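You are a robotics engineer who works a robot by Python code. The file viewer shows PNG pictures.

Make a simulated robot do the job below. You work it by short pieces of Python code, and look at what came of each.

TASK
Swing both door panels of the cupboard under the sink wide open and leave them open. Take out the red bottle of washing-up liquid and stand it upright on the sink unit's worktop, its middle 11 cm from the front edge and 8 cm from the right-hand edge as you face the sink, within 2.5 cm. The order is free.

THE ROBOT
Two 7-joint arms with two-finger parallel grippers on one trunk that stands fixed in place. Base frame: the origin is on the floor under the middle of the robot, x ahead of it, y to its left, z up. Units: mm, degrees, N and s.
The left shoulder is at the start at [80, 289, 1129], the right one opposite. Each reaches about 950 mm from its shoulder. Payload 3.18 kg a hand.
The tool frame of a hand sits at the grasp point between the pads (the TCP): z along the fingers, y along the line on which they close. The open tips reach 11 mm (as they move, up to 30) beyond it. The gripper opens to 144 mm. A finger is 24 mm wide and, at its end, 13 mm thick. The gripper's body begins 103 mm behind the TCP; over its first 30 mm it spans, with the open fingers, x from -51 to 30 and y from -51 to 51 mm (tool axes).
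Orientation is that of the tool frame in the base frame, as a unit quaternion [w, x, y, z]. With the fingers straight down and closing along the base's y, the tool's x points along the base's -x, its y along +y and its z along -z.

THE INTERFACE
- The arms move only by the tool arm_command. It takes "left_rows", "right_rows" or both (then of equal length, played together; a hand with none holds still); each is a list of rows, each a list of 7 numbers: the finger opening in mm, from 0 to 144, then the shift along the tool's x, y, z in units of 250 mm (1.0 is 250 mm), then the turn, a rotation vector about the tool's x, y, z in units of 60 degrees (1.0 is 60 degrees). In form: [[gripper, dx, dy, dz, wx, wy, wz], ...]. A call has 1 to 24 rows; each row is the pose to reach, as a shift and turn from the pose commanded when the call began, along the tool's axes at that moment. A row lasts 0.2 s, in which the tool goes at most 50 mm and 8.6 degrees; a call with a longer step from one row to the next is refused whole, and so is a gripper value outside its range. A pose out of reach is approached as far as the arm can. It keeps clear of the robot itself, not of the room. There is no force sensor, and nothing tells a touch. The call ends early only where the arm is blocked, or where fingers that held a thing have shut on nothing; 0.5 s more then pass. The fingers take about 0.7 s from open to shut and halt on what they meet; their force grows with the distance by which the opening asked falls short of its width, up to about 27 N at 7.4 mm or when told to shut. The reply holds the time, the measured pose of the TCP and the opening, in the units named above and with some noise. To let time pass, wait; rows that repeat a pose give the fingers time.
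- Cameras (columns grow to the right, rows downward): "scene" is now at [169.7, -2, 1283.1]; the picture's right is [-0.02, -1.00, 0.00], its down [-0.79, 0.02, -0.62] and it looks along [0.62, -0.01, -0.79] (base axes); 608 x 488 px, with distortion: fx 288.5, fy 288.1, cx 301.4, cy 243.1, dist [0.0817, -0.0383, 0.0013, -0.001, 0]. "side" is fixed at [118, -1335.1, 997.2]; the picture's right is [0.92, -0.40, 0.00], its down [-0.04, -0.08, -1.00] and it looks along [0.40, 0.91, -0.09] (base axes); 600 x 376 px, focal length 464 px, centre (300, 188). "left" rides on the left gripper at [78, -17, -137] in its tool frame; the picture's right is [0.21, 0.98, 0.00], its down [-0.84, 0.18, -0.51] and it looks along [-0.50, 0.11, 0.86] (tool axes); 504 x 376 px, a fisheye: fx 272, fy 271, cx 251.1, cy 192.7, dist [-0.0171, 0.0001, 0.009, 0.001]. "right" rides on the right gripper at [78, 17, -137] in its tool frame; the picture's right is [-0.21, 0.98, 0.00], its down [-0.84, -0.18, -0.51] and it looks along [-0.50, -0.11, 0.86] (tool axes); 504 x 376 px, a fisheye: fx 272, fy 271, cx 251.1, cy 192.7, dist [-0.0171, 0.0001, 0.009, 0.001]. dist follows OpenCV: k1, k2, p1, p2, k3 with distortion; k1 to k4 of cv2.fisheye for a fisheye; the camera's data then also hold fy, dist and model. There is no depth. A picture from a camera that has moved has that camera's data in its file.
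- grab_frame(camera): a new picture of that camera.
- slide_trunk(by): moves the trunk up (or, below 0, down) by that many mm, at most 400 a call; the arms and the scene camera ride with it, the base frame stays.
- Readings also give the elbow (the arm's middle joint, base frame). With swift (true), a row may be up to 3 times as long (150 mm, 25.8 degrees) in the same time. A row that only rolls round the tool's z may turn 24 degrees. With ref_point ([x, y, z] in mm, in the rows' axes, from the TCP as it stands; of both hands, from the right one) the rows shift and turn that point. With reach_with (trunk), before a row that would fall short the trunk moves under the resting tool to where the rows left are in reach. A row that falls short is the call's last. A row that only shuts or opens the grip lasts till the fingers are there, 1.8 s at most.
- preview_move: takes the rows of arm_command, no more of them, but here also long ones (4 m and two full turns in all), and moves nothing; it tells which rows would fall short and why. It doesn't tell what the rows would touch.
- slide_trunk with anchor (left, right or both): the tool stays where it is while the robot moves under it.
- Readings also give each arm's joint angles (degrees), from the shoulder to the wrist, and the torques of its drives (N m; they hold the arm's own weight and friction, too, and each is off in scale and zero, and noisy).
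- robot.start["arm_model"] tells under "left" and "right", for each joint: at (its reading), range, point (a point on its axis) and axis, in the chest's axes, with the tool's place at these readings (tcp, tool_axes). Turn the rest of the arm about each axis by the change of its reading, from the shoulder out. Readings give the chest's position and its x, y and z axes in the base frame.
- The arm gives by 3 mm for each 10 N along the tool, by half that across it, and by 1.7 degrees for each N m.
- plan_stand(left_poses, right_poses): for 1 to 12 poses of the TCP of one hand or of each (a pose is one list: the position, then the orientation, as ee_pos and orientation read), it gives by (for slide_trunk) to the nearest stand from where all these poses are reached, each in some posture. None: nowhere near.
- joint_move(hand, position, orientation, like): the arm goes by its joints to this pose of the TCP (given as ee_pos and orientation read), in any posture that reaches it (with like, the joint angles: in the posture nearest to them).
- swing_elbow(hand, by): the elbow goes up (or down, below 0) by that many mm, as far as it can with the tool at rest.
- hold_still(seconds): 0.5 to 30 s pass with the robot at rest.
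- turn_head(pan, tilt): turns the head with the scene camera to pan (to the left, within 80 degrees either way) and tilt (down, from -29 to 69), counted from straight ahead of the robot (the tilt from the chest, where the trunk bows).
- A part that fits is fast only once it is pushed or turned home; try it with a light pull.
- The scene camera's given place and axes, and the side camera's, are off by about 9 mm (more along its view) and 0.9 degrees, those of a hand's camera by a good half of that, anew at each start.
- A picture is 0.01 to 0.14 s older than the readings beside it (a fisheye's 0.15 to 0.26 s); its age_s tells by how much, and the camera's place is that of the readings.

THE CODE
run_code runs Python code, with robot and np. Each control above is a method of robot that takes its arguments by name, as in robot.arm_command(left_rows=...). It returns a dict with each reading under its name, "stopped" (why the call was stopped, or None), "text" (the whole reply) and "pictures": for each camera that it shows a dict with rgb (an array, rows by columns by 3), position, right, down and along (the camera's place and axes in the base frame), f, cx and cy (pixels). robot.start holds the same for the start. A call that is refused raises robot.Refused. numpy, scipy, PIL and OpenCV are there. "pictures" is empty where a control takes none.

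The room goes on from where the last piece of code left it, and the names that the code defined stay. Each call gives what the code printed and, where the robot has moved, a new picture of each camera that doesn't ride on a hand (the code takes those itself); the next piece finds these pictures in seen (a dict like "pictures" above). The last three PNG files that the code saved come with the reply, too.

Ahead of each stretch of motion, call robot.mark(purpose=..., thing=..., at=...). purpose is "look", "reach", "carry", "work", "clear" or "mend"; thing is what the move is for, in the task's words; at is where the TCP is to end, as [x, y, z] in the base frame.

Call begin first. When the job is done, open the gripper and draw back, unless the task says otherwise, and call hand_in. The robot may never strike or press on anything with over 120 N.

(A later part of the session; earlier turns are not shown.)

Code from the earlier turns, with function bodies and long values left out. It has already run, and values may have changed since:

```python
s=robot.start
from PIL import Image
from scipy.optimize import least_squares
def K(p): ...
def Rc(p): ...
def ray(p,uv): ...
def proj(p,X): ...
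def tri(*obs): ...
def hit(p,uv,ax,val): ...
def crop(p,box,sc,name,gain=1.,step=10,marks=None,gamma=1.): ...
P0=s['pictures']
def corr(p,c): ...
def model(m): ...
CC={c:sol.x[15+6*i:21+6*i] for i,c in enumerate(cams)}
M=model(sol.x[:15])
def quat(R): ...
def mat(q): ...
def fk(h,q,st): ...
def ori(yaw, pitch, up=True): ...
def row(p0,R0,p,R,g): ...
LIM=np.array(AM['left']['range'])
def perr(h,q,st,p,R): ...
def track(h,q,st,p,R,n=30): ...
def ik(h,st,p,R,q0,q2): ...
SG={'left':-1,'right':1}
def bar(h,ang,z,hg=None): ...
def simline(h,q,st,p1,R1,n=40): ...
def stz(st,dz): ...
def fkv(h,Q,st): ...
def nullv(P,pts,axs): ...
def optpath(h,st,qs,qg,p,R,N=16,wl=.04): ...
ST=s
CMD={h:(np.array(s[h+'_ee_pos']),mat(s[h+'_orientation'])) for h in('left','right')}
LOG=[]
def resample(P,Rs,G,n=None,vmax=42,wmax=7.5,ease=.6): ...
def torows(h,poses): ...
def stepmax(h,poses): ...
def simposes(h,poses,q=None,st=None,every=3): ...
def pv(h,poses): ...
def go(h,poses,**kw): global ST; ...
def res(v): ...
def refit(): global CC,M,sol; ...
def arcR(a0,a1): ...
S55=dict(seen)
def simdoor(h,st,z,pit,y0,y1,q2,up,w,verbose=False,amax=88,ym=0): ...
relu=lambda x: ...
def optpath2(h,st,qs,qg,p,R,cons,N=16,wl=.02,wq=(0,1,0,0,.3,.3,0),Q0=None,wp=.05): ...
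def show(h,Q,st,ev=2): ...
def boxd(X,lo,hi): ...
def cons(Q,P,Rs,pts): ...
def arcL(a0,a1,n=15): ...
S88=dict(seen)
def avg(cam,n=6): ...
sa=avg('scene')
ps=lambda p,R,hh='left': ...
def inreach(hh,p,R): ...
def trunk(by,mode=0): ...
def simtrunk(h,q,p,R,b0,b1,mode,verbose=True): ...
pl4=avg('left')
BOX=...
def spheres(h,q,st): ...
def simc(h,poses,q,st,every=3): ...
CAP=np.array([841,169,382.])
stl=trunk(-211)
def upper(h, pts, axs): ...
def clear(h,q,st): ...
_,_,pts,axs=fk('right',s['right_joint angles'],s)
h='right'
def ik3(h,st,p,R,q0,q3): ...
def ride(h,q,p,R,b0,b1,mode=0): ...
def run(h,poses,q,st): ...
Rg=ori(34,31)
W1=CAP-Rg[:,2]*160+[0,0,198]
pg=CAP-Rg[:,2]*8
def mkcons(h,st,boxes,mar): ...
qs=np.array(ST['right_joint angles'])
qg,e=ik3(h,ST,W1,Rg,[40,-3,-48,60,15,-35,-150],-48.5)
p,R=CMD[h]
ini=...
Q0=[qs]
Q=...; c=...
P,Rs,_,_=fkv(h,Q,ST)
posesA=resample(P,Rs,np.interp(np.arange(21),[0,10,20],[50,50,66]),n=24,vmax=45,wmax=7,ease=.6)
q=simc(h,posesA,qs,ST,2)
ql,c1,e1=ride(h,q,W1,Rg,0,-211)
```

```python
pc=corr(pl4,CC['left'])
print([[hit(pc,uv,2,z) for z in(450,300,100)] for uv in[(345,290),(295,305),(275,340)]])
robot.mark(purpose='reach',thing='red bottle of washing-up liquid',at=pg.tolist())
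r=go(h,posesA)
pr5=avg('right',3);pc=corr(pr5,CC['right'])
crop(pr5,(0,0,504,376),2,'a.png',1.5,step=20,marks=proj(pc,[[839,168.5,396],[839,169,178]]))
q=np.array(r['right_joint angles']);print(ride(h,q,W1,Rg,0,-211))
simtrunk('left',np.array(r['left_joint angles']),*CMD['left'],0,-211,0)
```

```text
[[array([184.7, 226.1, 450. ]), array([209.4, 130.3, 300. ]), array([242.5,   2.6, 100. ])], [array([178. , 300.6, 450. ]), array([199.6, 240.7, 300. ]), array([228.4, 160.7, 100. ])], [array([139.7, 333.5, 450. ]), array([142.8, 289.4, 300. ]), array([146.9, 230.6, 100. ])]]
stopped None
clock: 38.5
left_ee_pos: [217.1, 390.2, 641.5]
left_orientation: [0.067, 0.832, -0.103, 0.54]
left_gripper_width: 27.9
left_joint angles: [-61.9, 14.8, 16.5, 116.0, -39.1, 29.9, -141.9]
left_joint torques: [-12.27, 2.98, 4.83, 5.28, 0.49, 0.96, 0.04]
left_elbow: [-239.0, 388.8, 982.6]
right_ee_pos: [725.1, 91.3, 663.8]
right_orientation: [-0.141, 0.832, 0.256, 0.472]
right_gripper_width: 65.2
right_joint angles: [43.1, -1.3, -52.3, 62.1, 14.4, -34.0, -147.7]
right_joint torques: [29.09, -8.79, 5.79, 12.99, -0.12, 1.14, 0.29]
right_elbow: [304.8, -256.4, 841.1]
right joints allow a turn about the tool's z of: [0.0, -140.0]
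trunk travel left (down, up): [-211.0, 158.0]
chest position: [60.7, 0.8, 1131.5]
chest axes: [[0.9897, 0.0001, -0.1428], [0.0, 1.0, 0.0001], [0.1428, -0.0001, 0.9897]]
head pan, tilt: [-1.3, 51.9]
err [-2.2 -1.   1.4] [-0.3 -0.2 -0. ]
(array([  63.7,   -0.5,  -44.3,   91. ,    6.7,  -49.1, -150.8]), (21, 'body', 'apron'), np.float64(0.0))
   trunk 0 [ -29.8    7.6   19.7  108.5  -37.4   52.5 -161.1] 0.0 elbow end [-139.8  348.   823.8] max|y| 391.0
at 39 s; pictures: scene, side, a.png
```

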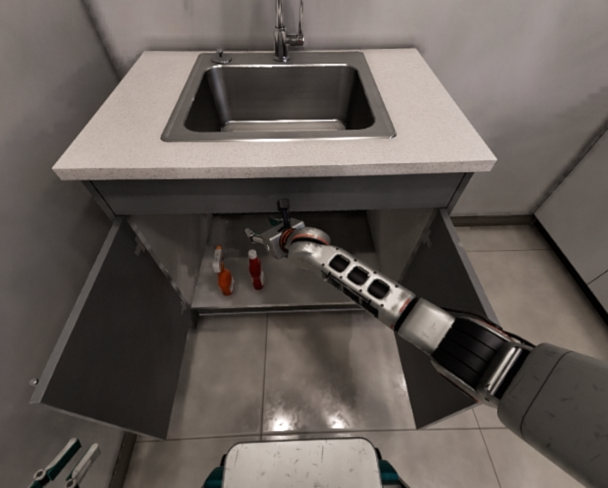

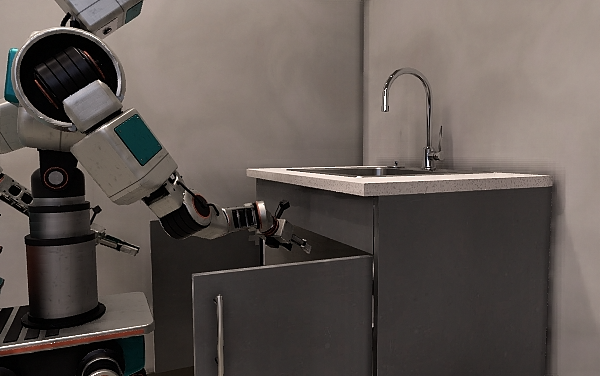

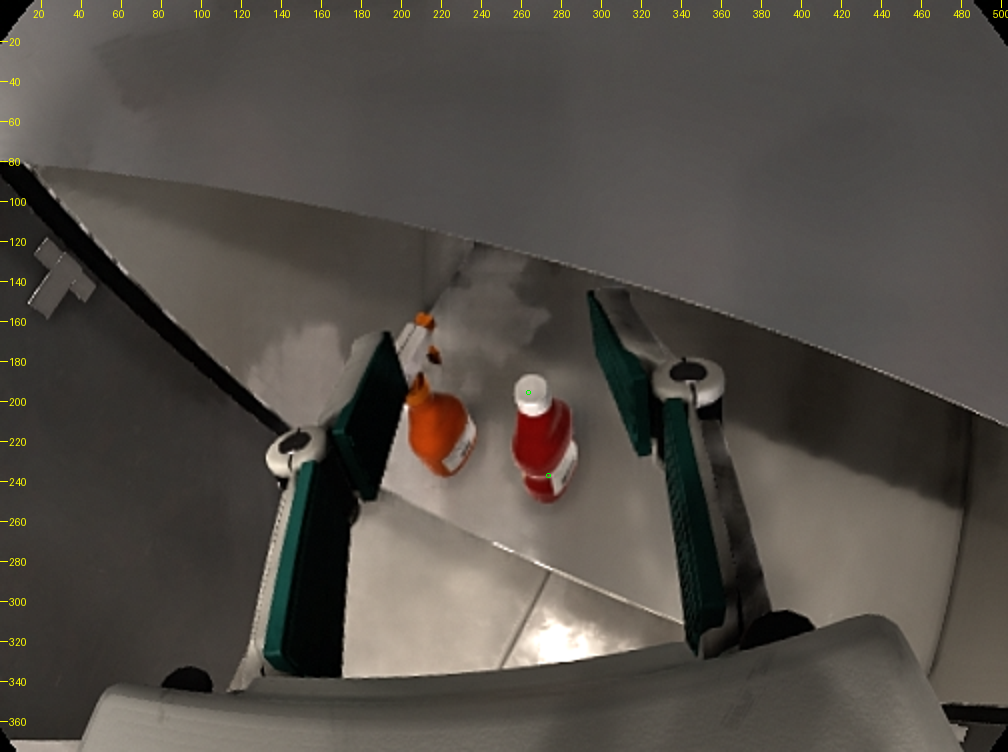

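```python
_,_,pts,axs=fk('right',r['right_joint angles'],r);U=np.vstack([upper('right',pts,axs),pts[3]])
crop(seen['side'],(40,70,260,260),5,'a.png',1.2,step=20,marks=proj(corr(seen['side'],CC['side']),U))
crop(seen['scene'],(380,280,608,488),4,'b.png',1.5,step=20,marks=proj(corr(seen['scene'],CC['scene']),U[-19:]))
q=np.array(r['right_joint angles'])
for b_ in np.linspace(0,-211,12):
    st=trunk(b_,0);q,e=track(h,q,st,W1+[0,0,b_],Rg);_,_,pts,axs=fk(h,q,st)
    print(round(b_),pts[3],boxd(upper(h,pts,axs),*BOX['rdoor']).min().round(),boxd(pts[3],*BOX['rdoor']).round(),boxd(pts[3],*BOX['base']).round())
simc(h,resample([W1-[0,0,211],pg],[Rg,Rg],[70,70],vmax=20),q,stl,1)
```

```text
0 [ 304.3 -254.8  842.5] 176.0 162.0 311.0
-19 [ 304.3 -254.8  823.3] 161.0 149.0 293.0
-38 [ 304.3 -254.8  804.2] 145.0 138.0 275.0
-58 [ 304.3 -254.8  785. ] 128.0 130.0 258.0
-77 [ 304.3 -254.8  765.8] 112.0 123.0 241.0
-96 [ 304.3 -254.8  746.6] 97.0 119.0 224.0
-115 [ 304.3 -254.8  727.4] 84.0 118.0 207.0
-134 [ 306.5 -259.7  694.9] 58.0 113.0 184.0
-153 [ 310.5 -266.8  642.9] 29.0 106.0 154.0
-173 [ 310.9 -267.   608.4] 25.0 106.0 136.0
-192 [ 310.  -265.4  579.6] 23.0 108.0 125.0
-211 [ 308.3 -263.1  553.9] 23.0 110.0 120.0
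   1 [  64.6   -1.1  -44.3   89.1    6.4  -48.1 -150.8] 0.0 tcp [733.1  96.2 447.9] el [ 313.5 -259.1  555.7] (23, 'upper', 'rdoor') 2.0
   2 [  66.4   -2.4  -44.4   84.9    5.7  -45.8 -150.9] 0.0 tcp [745.  104.3 440.7] el [ 324.3 -250.7  559.8] (26, 'upper', 'rdoor') 4.0
   3 [  68.7   -4.1  -44.5   79.6    4.7  -42.9 -151. ] 0.0 tcp [759.5 114.  431.9] el [ 337.6 -239.8  565.8] (26, 'upper', 'rdoor') 5.0
   4 [  71.1   -6.   -44.5   73.8    3.6  -39.7 -151.1] 0.0 tcp [774.  123.8 423.2] el [ 351.3 -228.2  573.1] (18, 'upper', 'rdoor') 6.0
   5 [  73.7   -8.   -44.5   67.5    2.3  -36.2 -151.2] 0.0 tcp [788.6 133.6 414.4] el [ 365.3 -215.6  581.9] (21, 'upper', 'rdoor') 6.0
   6 [  76.6  -10.2  -44.3   60.6    0.8  -32.3 -151.1] 0.0 tcp [803.1 143.4 405.6] el [ 379.8 -201.7  592.7] (25, 'upper', 'rdoor') 7.0
   7 [  79.7  -12.9  -44.    52.5   -1.3  -27.7 -150.9] 0.0 tcp [817.6 153.2 396.8] el [ 395.  -185.7  606.4] (29, 'upper', 'rdoor') 8.0
   8 [  82.8  -15.5  -43.4   44.6   -3.7  -23.2 -150.5] 0.0 tcp [829.5 161.2 389.6] el [ 408.4 -170.1  621.1] (32, 'upper', 'rdoor') 8.0
   9 [  84.6  -17.   -42.8   40.1   -5.4  -20.5 -150.1] 0.0 tcp [835.3 165.2 386.1] el [ 415.5 -161.1  630.1] (36, 'upper', 'rdoor') 5.0
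at 39 s; pictures: a.png, b.png
```

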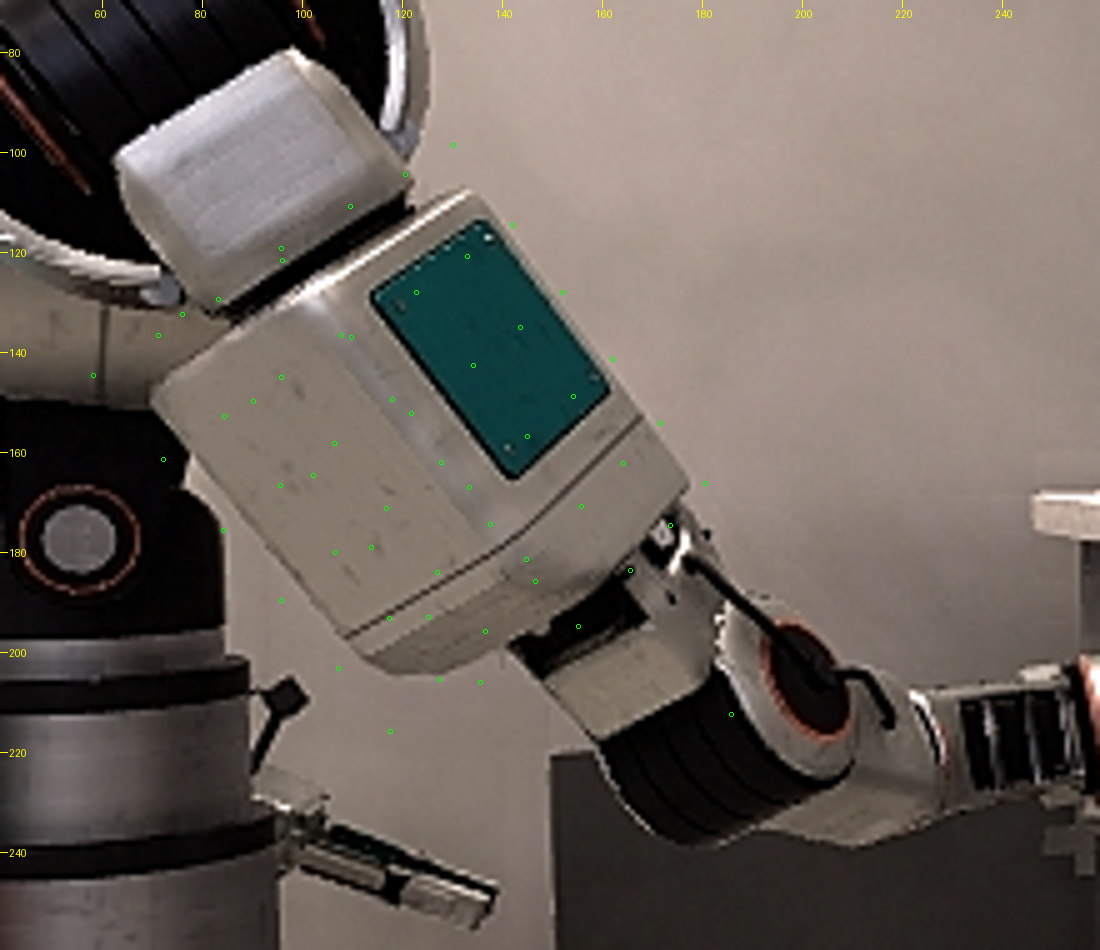

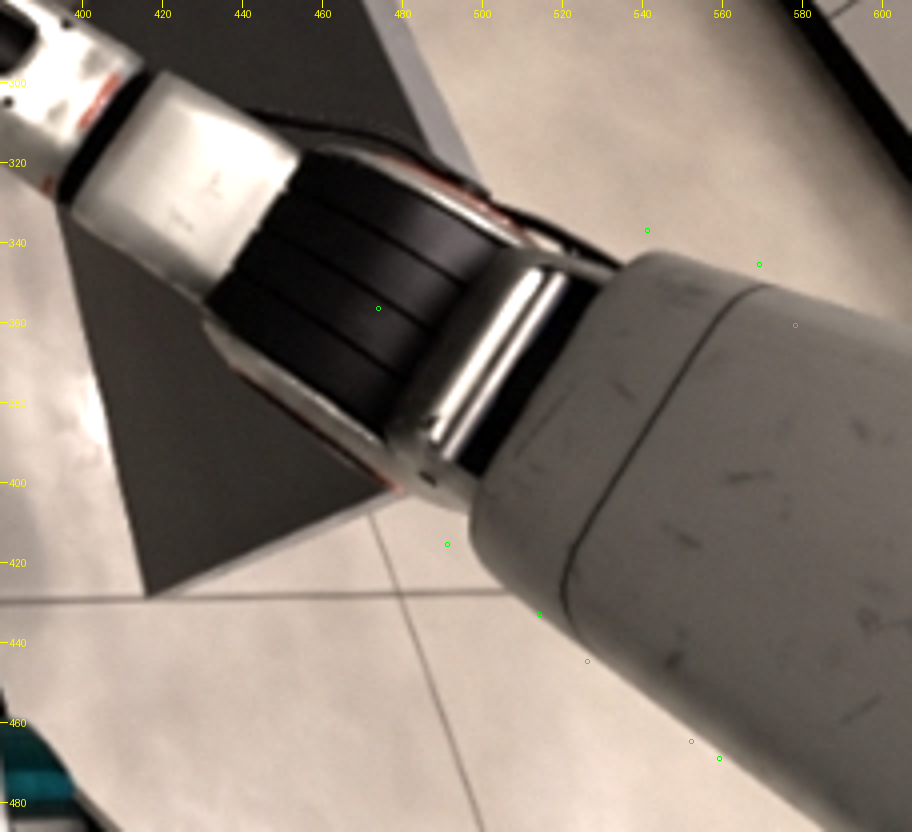

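```python
def slide(by,**kw):
    global ST
    r=robot.slide_trunk(by=by,**kw);ST=r;print('stopped',r['stopped']);print(r['text'])
    for hh in('left','right'):CMD[hh]=(np.array(r[hh+'_ee_pos']),mat(r[hh+'_orientation']))
    return r
robot.mark(purpose='reach',thing='red bottle of washing-up liquid',at=pg.tolist())
r=slide(-211)
pr6=avg('right',3);pc=corr(pr6,CC['right'])
crop(pr6,(0,0,504,376),2,'a.png',1.5,step=20,marks=proj(pc,[[839,168.5,396],[839,169,178]]))
pl6=avg('left',4);crop(pl6,(0,0,504,376),2,'b.png',1.5,step=20,marks=proj(corr(pl6,CC['left']),[[839,168.5,396],[839,169,178],r['right_ee_pos']]))
```

```text
stopped the arm was blocked; the commanded pose is now the measured one
clock: 41.2
left_ee_pos: [209.7, 391.0, 475.5]
left_orientation: [0.067, 0.836, -0.102, 0.534]
left_gripper_width: 27.9
left_joint angles: [-37.6, 2.5, 24.2, 110.0, -50.9, 51.6, -148.6]
left_joint torques: [-14.64, 1.5, 5.28, 3.66, 0.8, 1.05, 0.05]
left_elbow: [-168.5, 318.0, 848.4]
right_ee_pos: [716.0, 88.7, 483.5]
right_orientation: [-0.143, 0.839, 0.255, 0.458]
right_gripper_width: 65.2
right_joint angles: [66.8, 8.1, -63.3, 83.5, 6.7, -47.1, -125.9]
right_joint torques: [23.05, -10.22, 6.68, 11.99, -0.29, 0.84, 0.3]
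right_elbow: [359.3, -310.3, 644.6]
trunk travel left (down, up): [-55.0, 314.0]
chest position: [160.1, -0.1, 975.3]
chest axes: [[0.7774, -0.0005, -0.6289], [0.0002, 1.0, -0.0006], [0.6289, 0.0004, 0.7774]]
head pan, tilt: [-1.3, 51.9]
stopped: the arm was blocked; the commanded pose is now the measured one
the right hand was carried 11.0 mm aside
at 41 s; pictures: scene, side, a.png, b.png
```

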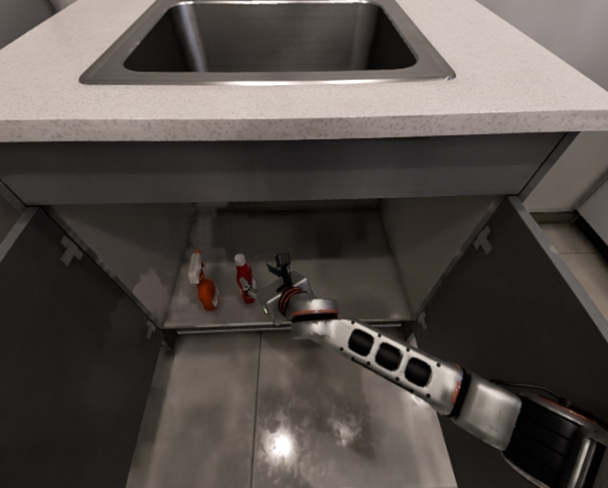

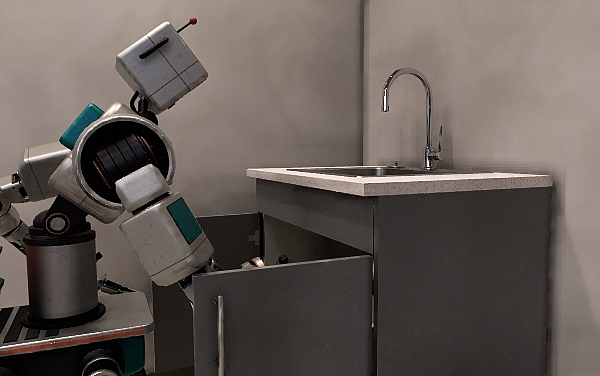

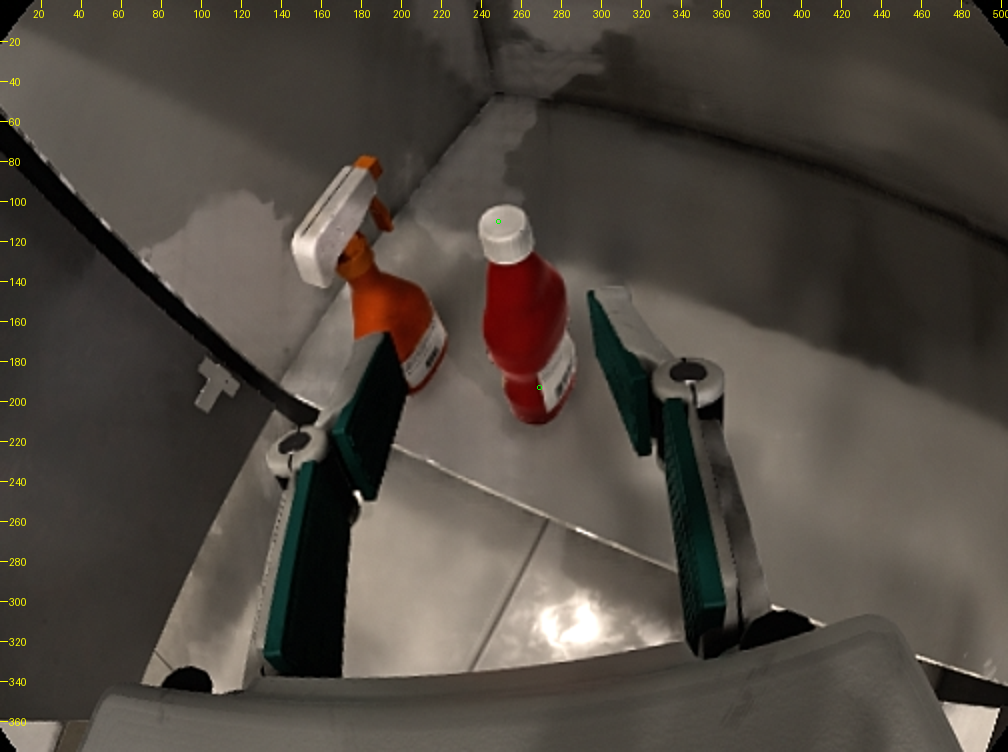

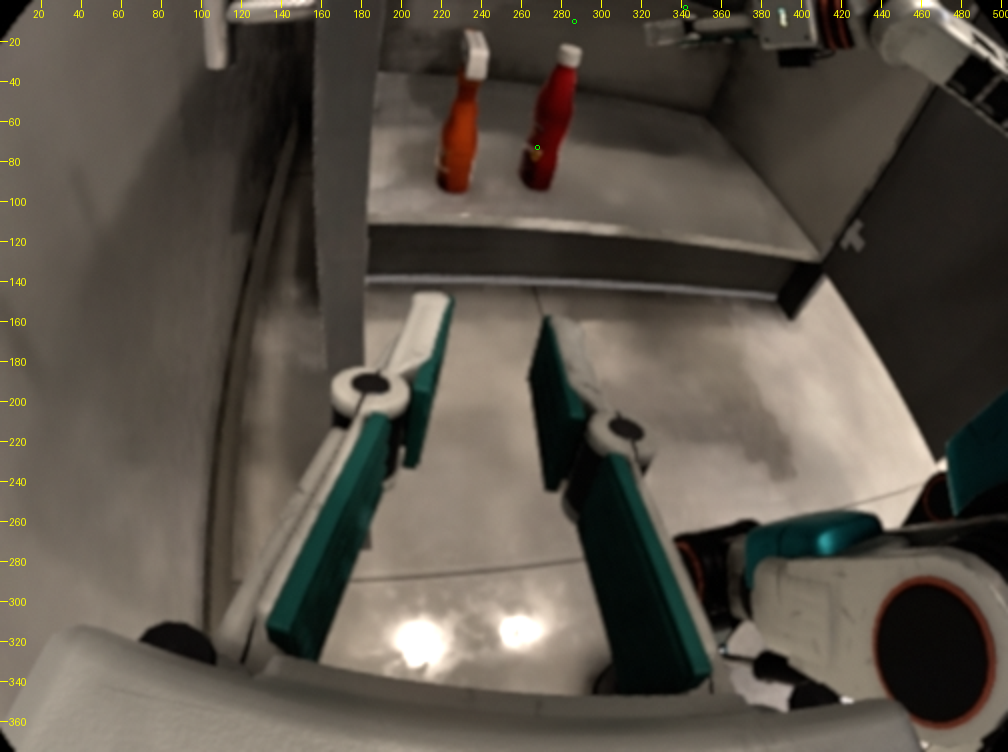

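```python
g=robot.grab_frame(camera='left');print(g['text']);pl7=g['pictures']['left'];print(pl7['position'],pl6['position'],pl7['age_s'],np.round(pl7['along'],3).tolist(),np.round(pl6['along'],3).tolist())
pc=corr(pl7,CC['left']);print(proj(pc,[[839,168.5,396],[333,483,524],M['Fr'],[290,425,148]]))
_,_,pts,axs=fk('right',r['right_joint angles'],r);U=np.vstack([upper('right',pts,axs),pts[3]]);print(pts,clear('right',np.array(r['right_joint angles']),r),boxd(U,*BOX['rdoor']).min())
print(fk('right',r['right_joint angles'],r)[0],fk('left',r['left_joint angles'],r)[0],fk('left',r['left_joint angles'],r)[2])
sd_=avg('side',3)
crop(sd_,(60,150,400,376),3,'a.png',1.4,step=20)
crop(pl7,(0,0,504,376),2,'b.png',1.5,step=20,marks=proj(pc,[[839,168.5,396],[333,483,524],M['Fr'],[290,425,148]]))
a=np.vstack([S88['side']['rgb'][262:312,180:240],sd_['rgb'][262:312,180:240]]).astype(np.uint8);Image.fromarray(a).resize((600,1000),Image.BICUBIC).save('c.png')
```

```text
taken
[123.5 430.4 603.5] [123.5 430.4 603.5] 0.189 [0.53, -0.244, -0.812] [0.53, -0.244, -0.812]
[[286.9  10.5]
 [114.   19.5]
 [394.2 147.9]
 [185.3 256.7]]
[[ 175.6 -215.7  962.9]
 [ 175.6 -288.7  962.9]
 [ 226.1 -304.1  867.3]
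 [ 358.  -312.6  647.3]
 [ 425.1 -227.4  619.5]
 [ 540.7  -30.2  619.1]
 [ 578.9   -4.2  589.4]] (-8, 'elbow', 'rdoor') 17.941945255694236
[715.4  88.4 483.4] [208.  391.1 476.3] [[ 175.7  215.5  962.6]
 [ 175.7  288.5  962.5]
 [  69.6  293.2  937.2]
 [-170.8  317.   850.4]
 [-138.   362.4  753.4]
 [ -12.8  446.8  581.9]
 [  35.5  434.5  558.8]]
at 41 s; pictures: a.png, b.png, c.png
```

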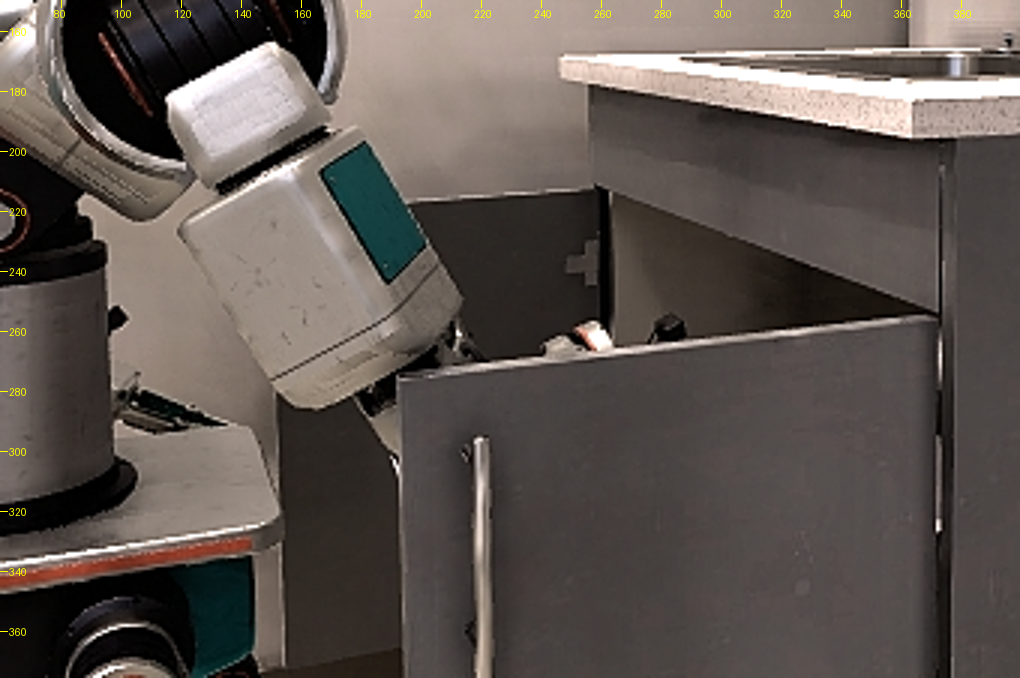

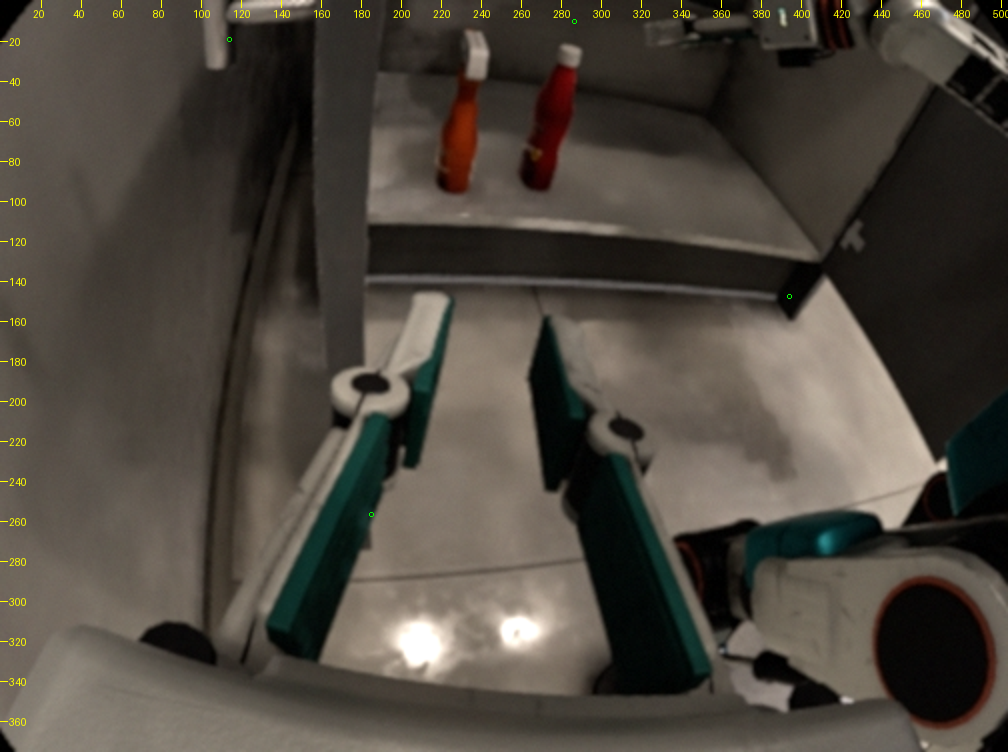

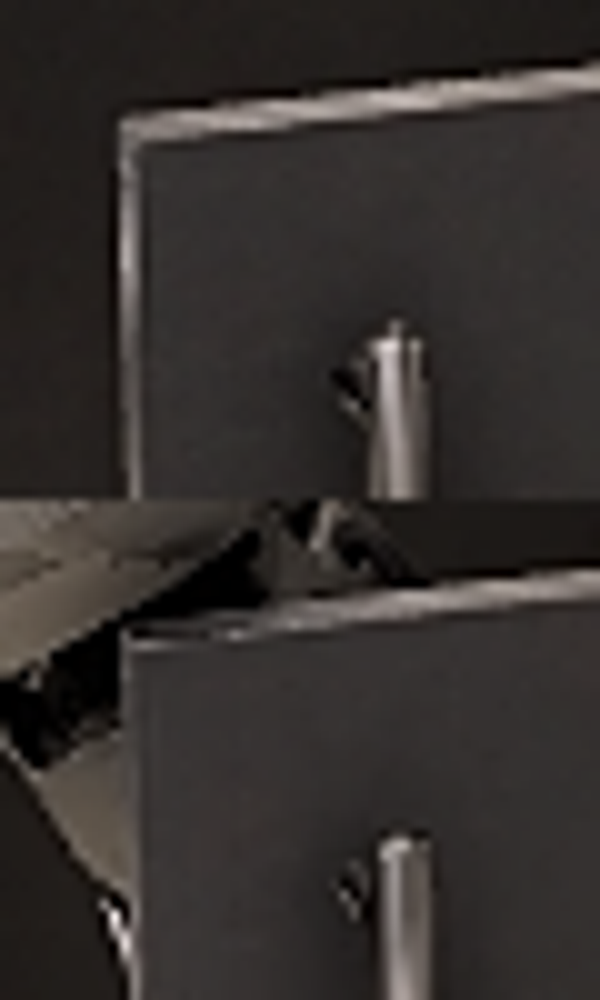

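```python
def trunk(by,mode=1):
    a=np.radians(8.13+0.1975*-by);c,s_=np.cos(a),np.sin(a)
    return {'chest position':[31.4+204.7*s_,0,1131.5+by],'chest axes':[[c,0,-s_],[0,1,0],[s_,0,c]]}
EDGE=np.array([[x,-380,732] for x in np.arange(289,600,4)]+[[289,-380,z] for z in np.arange(500,732,4)])
def bulkclear(q,st):
    _,_,pts,axs=fk('right',q,st);sh=pts[1];dn=axs[2];lat=axs[3];fr=pts[3]-sh-dn*364;fr/=np.linalg.norm(fr)
    L=(EDGE-sh)@np.array([dn,fr,lat]).T
    return round(float(boxd(L,[95,-85,-52],[258,48,52]).min())),round(float(boxd(pts[3],[289,-400,148],[720,-380,732])))
q=np.array(ST['right_joint angles']);print('now',bulkclear(q,ST))
p,R=CMD[h];CAP=np.array([840,167.5,385.]);Rg=ori(34,31)
W2=CAP-Rg[:,2]*72
poses=resample([p,(p+W2)/2+[3,3,0],W2],[R,ori(34,30.5),Rg],[66]*3,vmax=20)
for a in poses:
    q,e=simline(h,q,ST,a[0],a[1],3)[-1];print(q,round(e,1),a[0],fk(h,q,ST)[2][3],bulkclear(q,ST))
print(pv(h,poses))
for q3 in(-40,-60,-75,-90,-105):
    qq,e=ik3(h,trunk(-211),W2,Rg,q,q3);print(qq,fk(h,qq,trunk(-211))[2][3],bulkclear(qq,trunk(-211)))
for q3 in(-63,-55,-45,-35):
    qq,e=ik3(h,ST,p,R,q,q3);print('swivel now',qq,fk(h,qq,ST)[2][3],bulkclear(qq,ST))
```

```text
now (9, 67)
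[  67.3    7.2  -63.4   81.2    5.6  -45.2 -125.9] 0.0 [721.5  92.3 479.4] [ 360.7 -306.8  648.5] (8, 73)
[  68.1    5.3  -63.5   76.5    3.1  -41.6 -125.8] 0.0 [732.7  99.6 470.9] [ 365.4 -294.7  650.8] (6, 85)
[  69.1    2.8  -63.4   70.4   -0.1  -37.  -125.5] 0.0 [746.4 108.3 460.3] [ 371.  -278.6  654.4] (3, 101)
[  70.5   -0.   -63.2   63.7   -2.8  -32.6 -125.2] 0.0 [759.8 116.5 449. ] [ 377.6 -261.   659.8] (5, 119)
[  72.2   -3.1  -63.2   56.2   -5.   -28.2 -125. ] 0.0 [773.  124.1 437.1] [ 385.5 -241.4  667.7] (15, 139)
[  73.8   -6.1  -62.9   49.1   -7.2  -24.1 -124.7] 0.0 [783.6 130.1 427. ] [ 392.1 -222.8  676.1] (25, 157)
[  74.6   -7.7  -62.6   45.2   -8.7  -21.8 -124.5] 0.0 [788.8 133.  422.1] [ 395.1 -212.4  681. ] (32, 168)
every row is in reach
[  71.4  -10.3  -40.    66.6    4.5  -36.3 -157.8] [ 353.5 -203.5  584.5] (48, 177)
[  81.4   -2.   -60.    66.6    2.9  -38.  -130.9] [ 404.1 -249.   604.4] (0, 131)
[  90.     1.6  -75.    66.6    2.7  -39.5 -112.3] [ 442.2 -268.5  631.8] (-8, 111)
[ 99.    2.8 -90.   66.6   3.2 -41.  -94.8] [ 477.  -275.   666.6] (-6, 105)
[ 108.     1.6 -105.    66.6    4.3  -42.4  -77.8] [ 506.3 -268.5  706.1] (12, 111)
swivel now [  66.7    8.   -63.    83.4    6.7  -46.8 -126.3] [ 357.3 -311.8  646.8] (9, 68)
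swivel now [  61.3    4.8  -55.    83.4    7.4  -46.1 -136.8] [ 330.9 -293.8  632.3] (6, 86)
swivel now [  55.1   -0.4  -45.    83.3    8.6  -45.4 -150.7] [ 298.  -264.1  619.6] (43, 116)
swivel now [  49.6   -7.   -35.    83.3   10.3  -45.  -165.6] [ 266.9 -226.6  614.7] (86, 155)
at 41 s; pictures: scene, side
```

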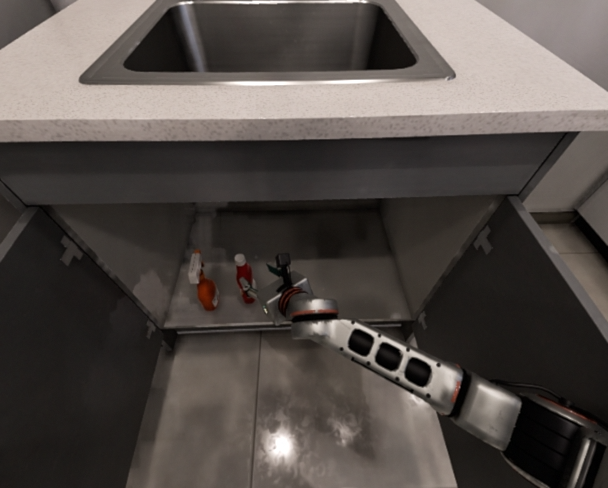

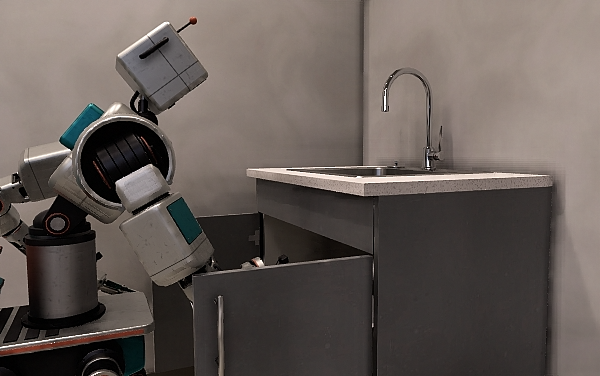

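```python
q=np.array(ST['right_joint angles'])
for W in([789,133,422],[805,144,450],[810,147,470],[795,140,485]):
  for q3 in(-40,-35):
    qq,e=ik3(h,ST,W,Rg,q,q3);T=np.linspace(0,1,11)
    print(W,qq,[bulkclear(q+(qq-q)*t,ST)[0] for t in T])
    ql=qq
    for b_ in np.linspace(-156,-211,10): ql,e=track(h,ql,trunk(b_),np.array(W,float),Rg)
    print('      low',ql,fk(h,ql,trunk(-211))[2][3],bulkclear(ql,trunk(-211)),[bulkclear(ik3(h,trunk(-211),W,Rg,ql,a)[0],trunk(-211))[0] for a in(-45,-50,-55,-60)])
crop(pr6,(220,85,310,220),8,'a.png',1.3,step=5)
crop(pr5,(240,175,310,260),10,'b.png',1.3,step=5)
sb=avg('scene',4);crop(sb,(175,235,300,325),8,'c.png',1.5,step=5,marks=proj(corr(sb,CC['scene']),[[839,168.5,396],ST['right_ee_pos']]))
```

```text
[789, 133, 422] [  67.1  -13.7  -40.    45.1   -1.5  -19.6 -158.1] [9, 7, 5, 2, -2, 5, 16, 27, 38, 49, 59]
      low [  71.1  -10.7  -39.2   66.5    4.6  -36.2 -158.9] [ 351.8 -201.3  584.3] (51, 179) [30, 15, 4, 0]
[789, 133, 422] [  65.8  -15.3  -35.    45.1    0.7  -19.3 -166.1] [9, 7, 4, 1, 2, 12, 23, 36, 49, 62, 74]
      low [  69.   -13.5  -34.1   66.5    5.3  -35.9 -166.2] [ 340.  -186.3  583.4] (74, 194) [30, 15, 4, 0]
[805, 144, 450] [  69.8  -14.7  -40.    45.7    1.8  -23.2 -158.6] [9, 7, 4, 1, -1, 7, 17, 28, 39, 49, 60]
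      low [  73.9  -12.6  -38.3   66.2    6.7  -39.6 -159.2] [ 366.2 -190.3  594.7] (54, 190) [30, 17, 9, 4]
[805, 144, 450] [  68.4  -16.4  -35.    45.7    2.9  -23.  -165.4] [9, 7, 4, 0, 1, 12, 24, 37, 49, 61, 73]
      low [  71.9  -15.3  -33.4   66.2    6.7  -39.4 -165.6] [ 355.1 -176.2  593.8] (73, 204) [30, 17, 9, 4]
[810, 147, 470] [  70.1  -14.4  -40.    48.9    4.3  -27.1 -158.7] [9, 7, 4, 1, -1, 6, 17, 27, 38, 48, 58]
      low [  74.8  -13.1  -37.8   68.     8.2  -42.9 -159.1] [ 370.7 -187.3  598.2] (55, 193) [29, 16, 10, 4]
[810, 147, 470] [  68.6  -16.3  -35.    48.9    4.8  -27.  -165.1] [9, 7, 4, 0, 0, 12, 24, 36, 48, 60, 72]
      low [  72.8  -15.8  -33.1   68.     7.9  -42.7 -165.1] [ 359.5 -172.9  597.3] (73, 207) [29, 16, 10, 4]
[795, 140, 485] [  66.4  -12.2  -40.    58.6    6.1  -33.4 -158.3] [9, 7, 5, 2, -1, 4, 13, 23, 34, 44, 55]
      low [  72.   -12.1  -37.6   74.9    9.4  -47.8 -158.8] [ 356.4 -193.7  588.7] (57, 186) [26, 11, 2, -3]
[795, 140, 485] [  64.6  -14.4  -35.    58.6    6.5  -33.2 -164.8] [9, 7, 4, 1, 3, 12, 23, 35, 48, 61, 74]
      low [  69.8  -15.1  -33.    74.9    9.   -47.5 -165. ] [ 343.8 -177.2  588.1] (77, 203) [26, 11, 2, -3]
at 41 s; pictures: a.png, b.png, c.png
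```

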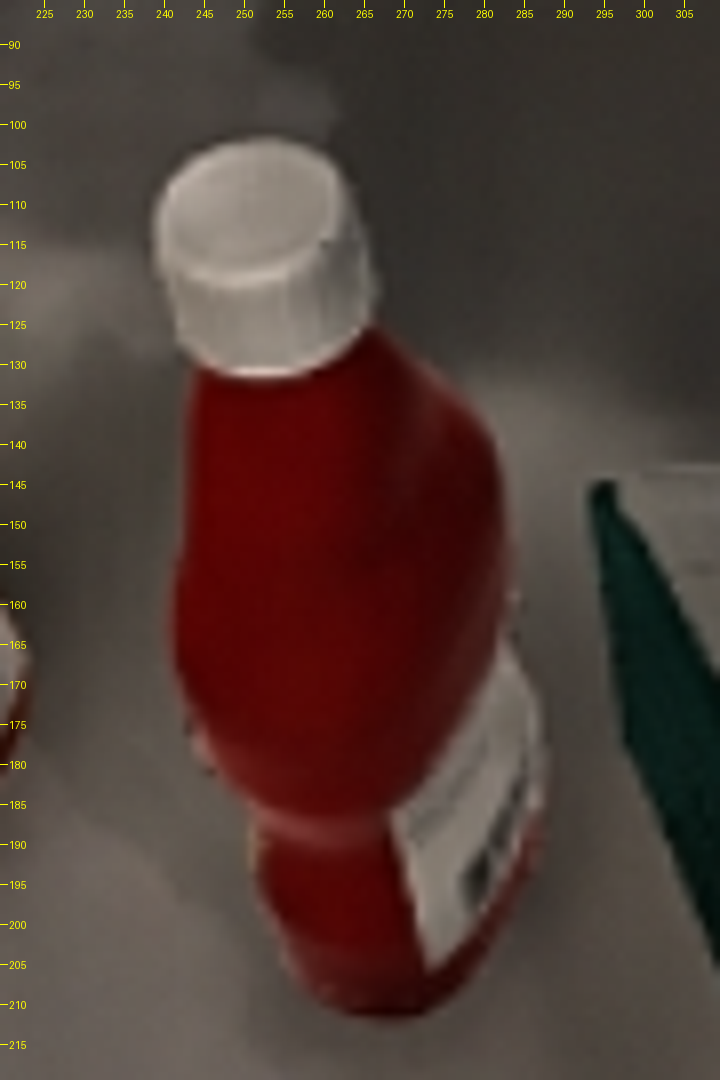

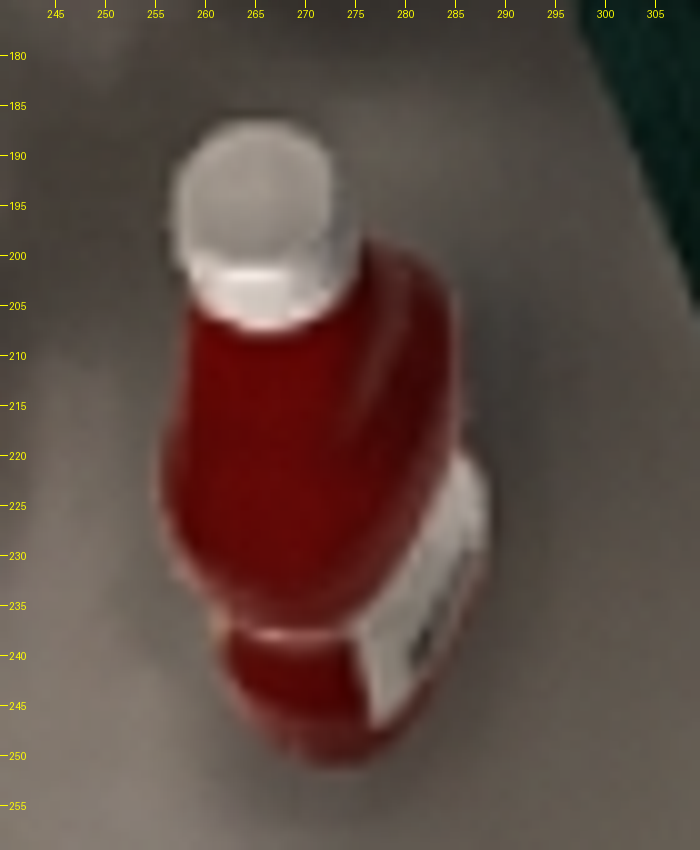

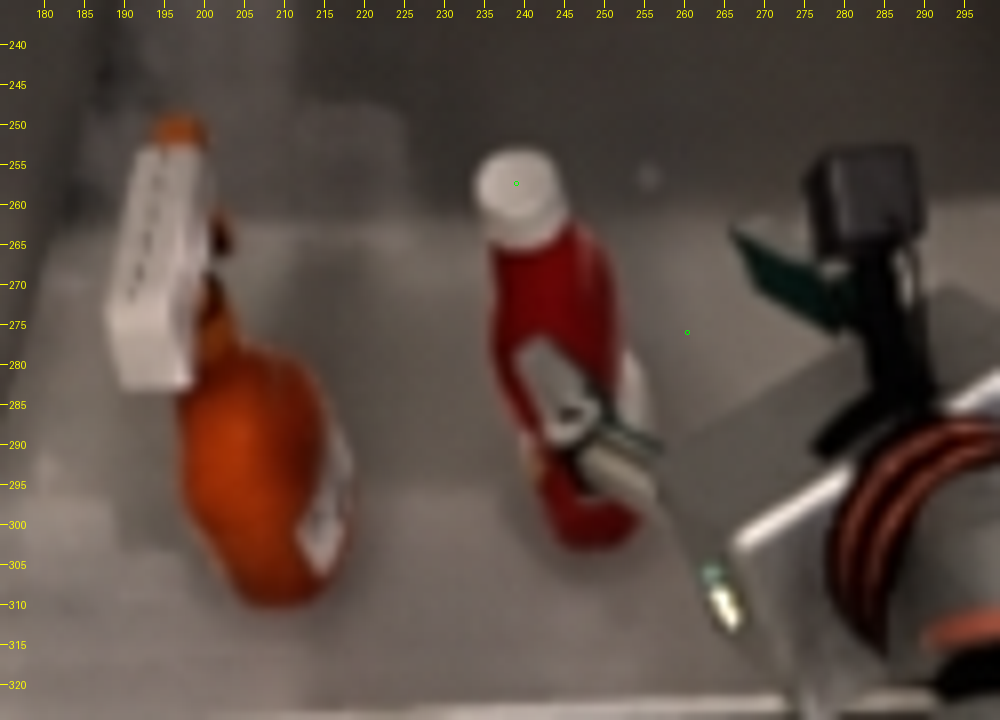

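```python
sc=corr(sa,CC['scene'])
print('cap top',tri((sc,(251.8,252.3)),(corr(pl4,CC['left']),(273.2,64.3)),(corr(pr5,CC['right']),(264.8,194.2)),(corr(pr6,CC['right']),(250.5,110.7)),(corr(sb,CC['scene']),(239,257.7))))
print('drain',tri((corr(P0['right'],CC['right']),(350,278)),(corr(P0['left'],CC['left']),(178.5,272))))
q=np.array(ST['right_joint angles']);p,R=CMD[h]
W2=np.array([808,146,452.])
qq,e=ik3(h,ST,W2,Rg,q,-36)
for A,Ra in[([770,85,495],ori(34,31)),([780,100,500],ori(34,31)),([790,110,505],ori(34,35)),([785,105,490],ori(34,40)),([795,115,485],ori(36,42)),([800,120,475],ori(38,45)),([800,125,490],ori(38,45))]:
    qa=q;c=[]
    for qa,e in simline(h,q,ST,A,Ra,8):c.append(bulkclear(qa,ST)[0])
    Qj=qa+np.linspace(0,1,11)[:,None]*(qq-qa)
    print(A,qa,round(e,1),c,[bulkclear(x,ST)[0] for x in Qj],fkv(h,Qj,ST)[0][5])
```

```text
cap top (array([841.2, 168.5, 394.1]), [array([ 0.1, -0.2]), array([-0.2,  0.3]), array([-0.2,  1.2]), array([-0.6, -0.8]), array([ 0.3, -0.5])])
drain (array([1017.7,   29. ,  747.8]), [array([-0. , -0.4]), array([-0.1,  0.4])])
[770, 85, 495] [  73.     6.6  -63.5   75.1    9.1  -40.5 -128.4] 0.0 [9, 9, 8, 8, 8, 7, 6, 6] [6, 3, 2, 4, 6, 15, 25, 36, 47, 59, 71] [814.3 109.2 490.7]
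[780, 100, 500] [  74.7    4.1  -63.6   71.8    9.5  -40.1 -128.7] 0.0 [9, 8, 7, 6, 5, 4, 3, 2] [2, 5, 8, 10, 12, 21, 30, 39, 49, 59, 71] [816.  118.8 492.9]
[790, 110, 505] [  78.4    1.8  -64.4   68.7   17.6  -44.5 -131.3] 0.0 [9, 7, 6, 4, 2, 3, 7, 11] [11, 15, 17, 18, 20, 26, 34, 42, 50, 60, 71] [818.8 127.7 496.8]
[785, 105, 490] [  79.6    1.3  -65.    67.3   24.1  -48.7 -133.3] 0.0 [8, 7, 6, 4, 2, 4, 9, 14] [14, 18, 20, 21, 22, 28, 35, 43, 51, 60, 71] [815.7 127.9 489.8]
[795, 115, 485] [  83.    -0.8  -67.1   61.4   29.9  -46.6 -137.7] 0.0 [8, 7, 4, 2, 5, 11, 18, 25] [25, 29, 30, 30, 30, 33, 40, 46, 52, 60, 71] [817.2 137.7 488.2]
[800, 120, 475] [  86.    -2.8  -69.1   55.5   36.9  -45.4 -143.1] 0.0 [8, 6, 3, 3, 9, 17, 26, 36] [36, 39, 40, 39, 37, 39, 44, 49, 54, 61, 71] [815.8 145.8 482.7]
[800, 125, 490] [  86.3   -2.9  -68.    57.5   37.4  -48.2 -142.3] 0.0 [8, 6, 3, 3, 10, 18, 27, 37] [37, 40, 41, 40, 38, 39, 44, 49, 54, 61, 71] [817.9 146.6 490.4]
at 41 s; pictures: none, as the robot has not moved
```

```python
robot.mark(purpose='mend',thing='right upper arm off the right door panel',at=(CMD['right'][0]+[0,0,30]).tolist())
qb=np.array(ST['right_joint angles']);STb=ST
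r=slide(30)
q=np.array(ST['right_joint angles']);print('min-norm would give',track(h,qb,ST,*CMD[h]),track('left',np.array(STb['left_joint angles']),ST,*CMD['left']))
for W in([800,140,470],[795,137,455],[805,143,490]):
    qq,e=ik3(h,ST,W,Rg,q,-35);Qj=q+np.linspace(0,1,11)[:,None]*(qq-q);print(W,qq,e,[bulkclear(x,ST) for x in Qj],fkv(h,Qj,ST)[0][5])
pl8=robot.grab_frame(camera='left')['pictures']['left'];pc=corr(pl8,CC['left'])
crop(pl8,(0,0,504,376),2,'b.png',1.5,step=20,marks=proj(pc,[[839,168.5,396],[333,483,524],M['Fr'],[290,425,148]]))
```

```text
stopped None
clock: 42.4
left_ee_pos: [207.0, 392.4, 505.9]
left_orientation: [0.067, 0.84, -0.101, 0.528]
left_gripper_width: 27.9
left_joint angles: [-41.3, -0.6, 27.1, 111.5, -59.6, 51.9, -140.8]
left_joint torques: [-14.79, 1.45, 5.43, 4.38, 0.69, 0.9, 0.05]
left_elbow: [-181.9, 298.7, 865.4]
right_ee_pos: [717.4, 89.3, 511.9]
right_orientation: [-0.143, 0.84, 0.254, 0.458]
right_gripper_width: 65.2
right_joint angles: [71.2, 10.5, -76.9, 79.8, 6.5, -45.6, -110.1]
right_joint torques: [26.91, -7.16, 8.63, 9.84, -0.43, 0.4, 0.31]
right_elbow: [394.4, -328.0, 714.9]
trunk travel left (down, up): [-85.0, 284.0]
chest position: [141.6, 0.4, 1005.6]
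chest axes: [[0.844, 0.0, -0.5363], [0.0, 1.0, 0.0], [0.5363, 0.0, 0.844]]
head pan, tilt: [-1.3, 51.9]
min-norm would give (array([  63.3,    7.6,  -64.9,   79.3,    7.3,  -44.4, -124.9]), np.float64(0.0481378894367241)) (array([ -43. ,    3.3,   23.8,  111.5,  -52.1,   48. , -144.6]), np.float64(0.00513003602822671))
[800, 140, 470] [  65.3  -17.2  -35.    37.8    3.4  -17.6 -167.2] 4.9541000405e-13 [(41, 55), (39, 72), (37, 89), (36, 106), (38, 123), (41, 139), (43, 155), (46, 171), (55, 186), (68, 201), (83, 216)] [802.4 112.4 526.6]
[795, 137, 455] [  65.3  -17.4  -35.    34.8    1.5  -14.4 -167. ] 2.7307543430827925e-12 [(41, 55), (39, 73), (37, 90), (36, 106), (38, 123), (41, 140), (44, 156), (47, 172), (56, 187), (69, 203), (84, 218)] [804.2 109.5 519.8]
[805, 143, 490] [  65.2  -16.8  -35.    42.     5.5  -22.1 -166.9] 3.618929833331831e-13 [(41, 55), (39, 72), (37, 89), (36, 105), (37, 121), (40, 138), (43, 153), (45, 169), (53, 184), (66, 199), (81, 214)] [799.4 116.  535.7]
at 42 s; pictures: scene, side, b.png
```

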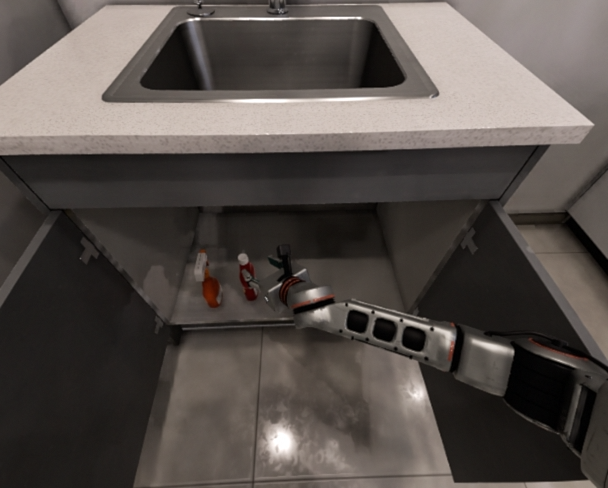

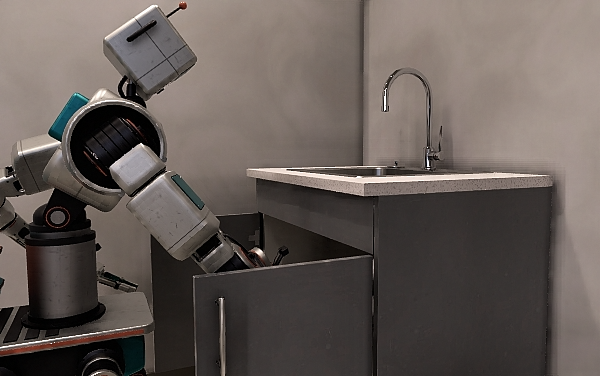

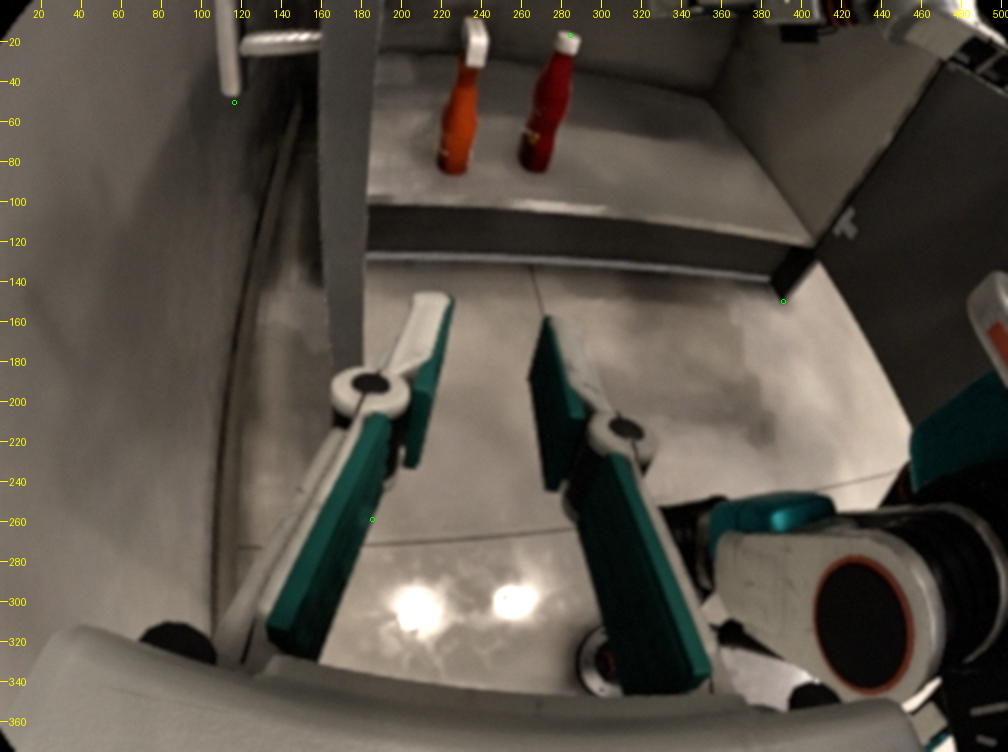

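```python
stl=trunk(-211);CAP=np.array([841,168.5,383.]);pg=CAP-Rg[:,2]*11;print(pg,fk(h,q,stl)[2][1],np.linalg.norm(pg-fk(h,q,stl)[2][1]))
Q3=(-35,-45,-60,-75,-90,-105,-120,-135)
def scan(p,R,st):
    out=[]
    for q3 in Q3:
        qq,e=ik3(h,st,p,R,[85,-10,q3,50,0,-25,-205-1.25*q3],q3);out.append((int(qq[2]),int(qq[1]),*bulkclear(qq,st)) if e<1 else None)
    return out
print('grasp',scan(pg,Rg,stl))
for W,yaw in[([780,240,460],40),([800,210,460],38),([815,190,460],36),([830,170,470],35),([810,215,490],38)]:
    R_=ori(yaw,31);print(W,scan(W,R_,stl))
    qa=q;c=[]
    for qa,e in simline(h,q,ST,np.array(W)+[0,0,85],R_,8):c.append(bulkclear(qa,ST))
    print('     way',qa,round(e,1),c,clear(h,qa,ST))
```

```text
[833.2 163.2 388.7] [ 200.7 -288.6  905.2] 933.3068447304379
grasp [(-35, -19, 63, 230), (-45, -16, 47, 218), (-60, -13, 42, 204), (-74, -11, 48, 195), (-90, -10, 43, 191), (-105, -11, 45, 194), (-120, -13, 65, 204), (-134, -16, 104, 218)]
[780, 240, 460] [(-37, -22, 76, 251), (-45, -19, 57, 237), (-60, -14, 44, 211), (-75, -11, 48, 195), (-90, -10, 44, 190), (-104, -11, 53, 195), (-120, -14, 94, 214), (-135, -19, 143, 246)]
     way [  84.5  -16.4  -82.7   39.    12.6  -25.8 -119.3] 0.0 [(37, 73), (33, 91), (32, 110), (39, 129), (50, 151), (64, 174), (81, 201), (102, 231)] (8, 'cam', 'apron')
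[800, 210, 460] [(-35, -21, 76, 240), (-45, -16, 48, 218), (-60, -11, 35, 192), (-75, -8, 36, 176), (-90, -7, 34, 170), (-105, -8, 41, 176), (-120, -11, 89, 196), (-135, -16, 140, 230)]
     way [  85.   -13.2  -81.9   40.9   13.1  -26.2 -119. ] 0.0 [(37, 71), (34, 87), (33, 103), (38, 121), (47, 140), (58, 161), (73, 185), (91, 213)] (8, 'cam', 'apron')
[815, 190, 460] [(-35, -19, 70, 231), (-45, -15, 43, 209), (-60, -10, 30, 182), (-75, -6, 29, 166), (-90, -5, 29, 160), (-105, -6, 37, 166), (-120, -10, 87, 186), (-135, -15, 139, 221)]
     way [  85.3  -11.9  -80.9   41.    12.8  -26.5 -118.3] 0.0 [(38, 70), (35, 85), (33, 100), (37, 117), (45, 135), (56, 155), (69, 178), (86, 205)] (8, 'cam', 'apron')
[830, 170, 470] [(-35, -17, 63, 218), (-45, -13, 36, 195), (-60, -7, 22, 167), (-75, -4, 21, 150), (-90, -3, 20, 145), (-105, -4, 37, 151), (-119, -7, 91, 174), (-134, -13, 138, 212)]
     way [  86.6   -9.3  -80.8   43.3   15.7  -27.5 -119.3] 0.0 [(38, 68), (36, 81), (35, 95), (38, 110), (44, 127), (54, 145), (65, 166), (80, 191)] (-2, 'cam', 'apron')
[810, 215, 490] [(-35, -21, 74, 244), (-45, -17, 48, 221), (-60, -11, 37, 193), (-74, -8, 39, 176), (-89, -7, 36, 170), (-105, -8, 50, 177), (-120, -11, 105, 202), (-134, -17, 145, 241)]
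     way [  87.9  -12.9  -81.8   43.2   19.2  -29.2 -121.5] 0.0 [(37, 71), (35, 86), (35, 103), (41, 121), (50, 141), (62, 163), (77, 187), (95, 215)] (-22, 'cam', 'apron')
at 42 s; pictures: none, as the robot has not moved
```

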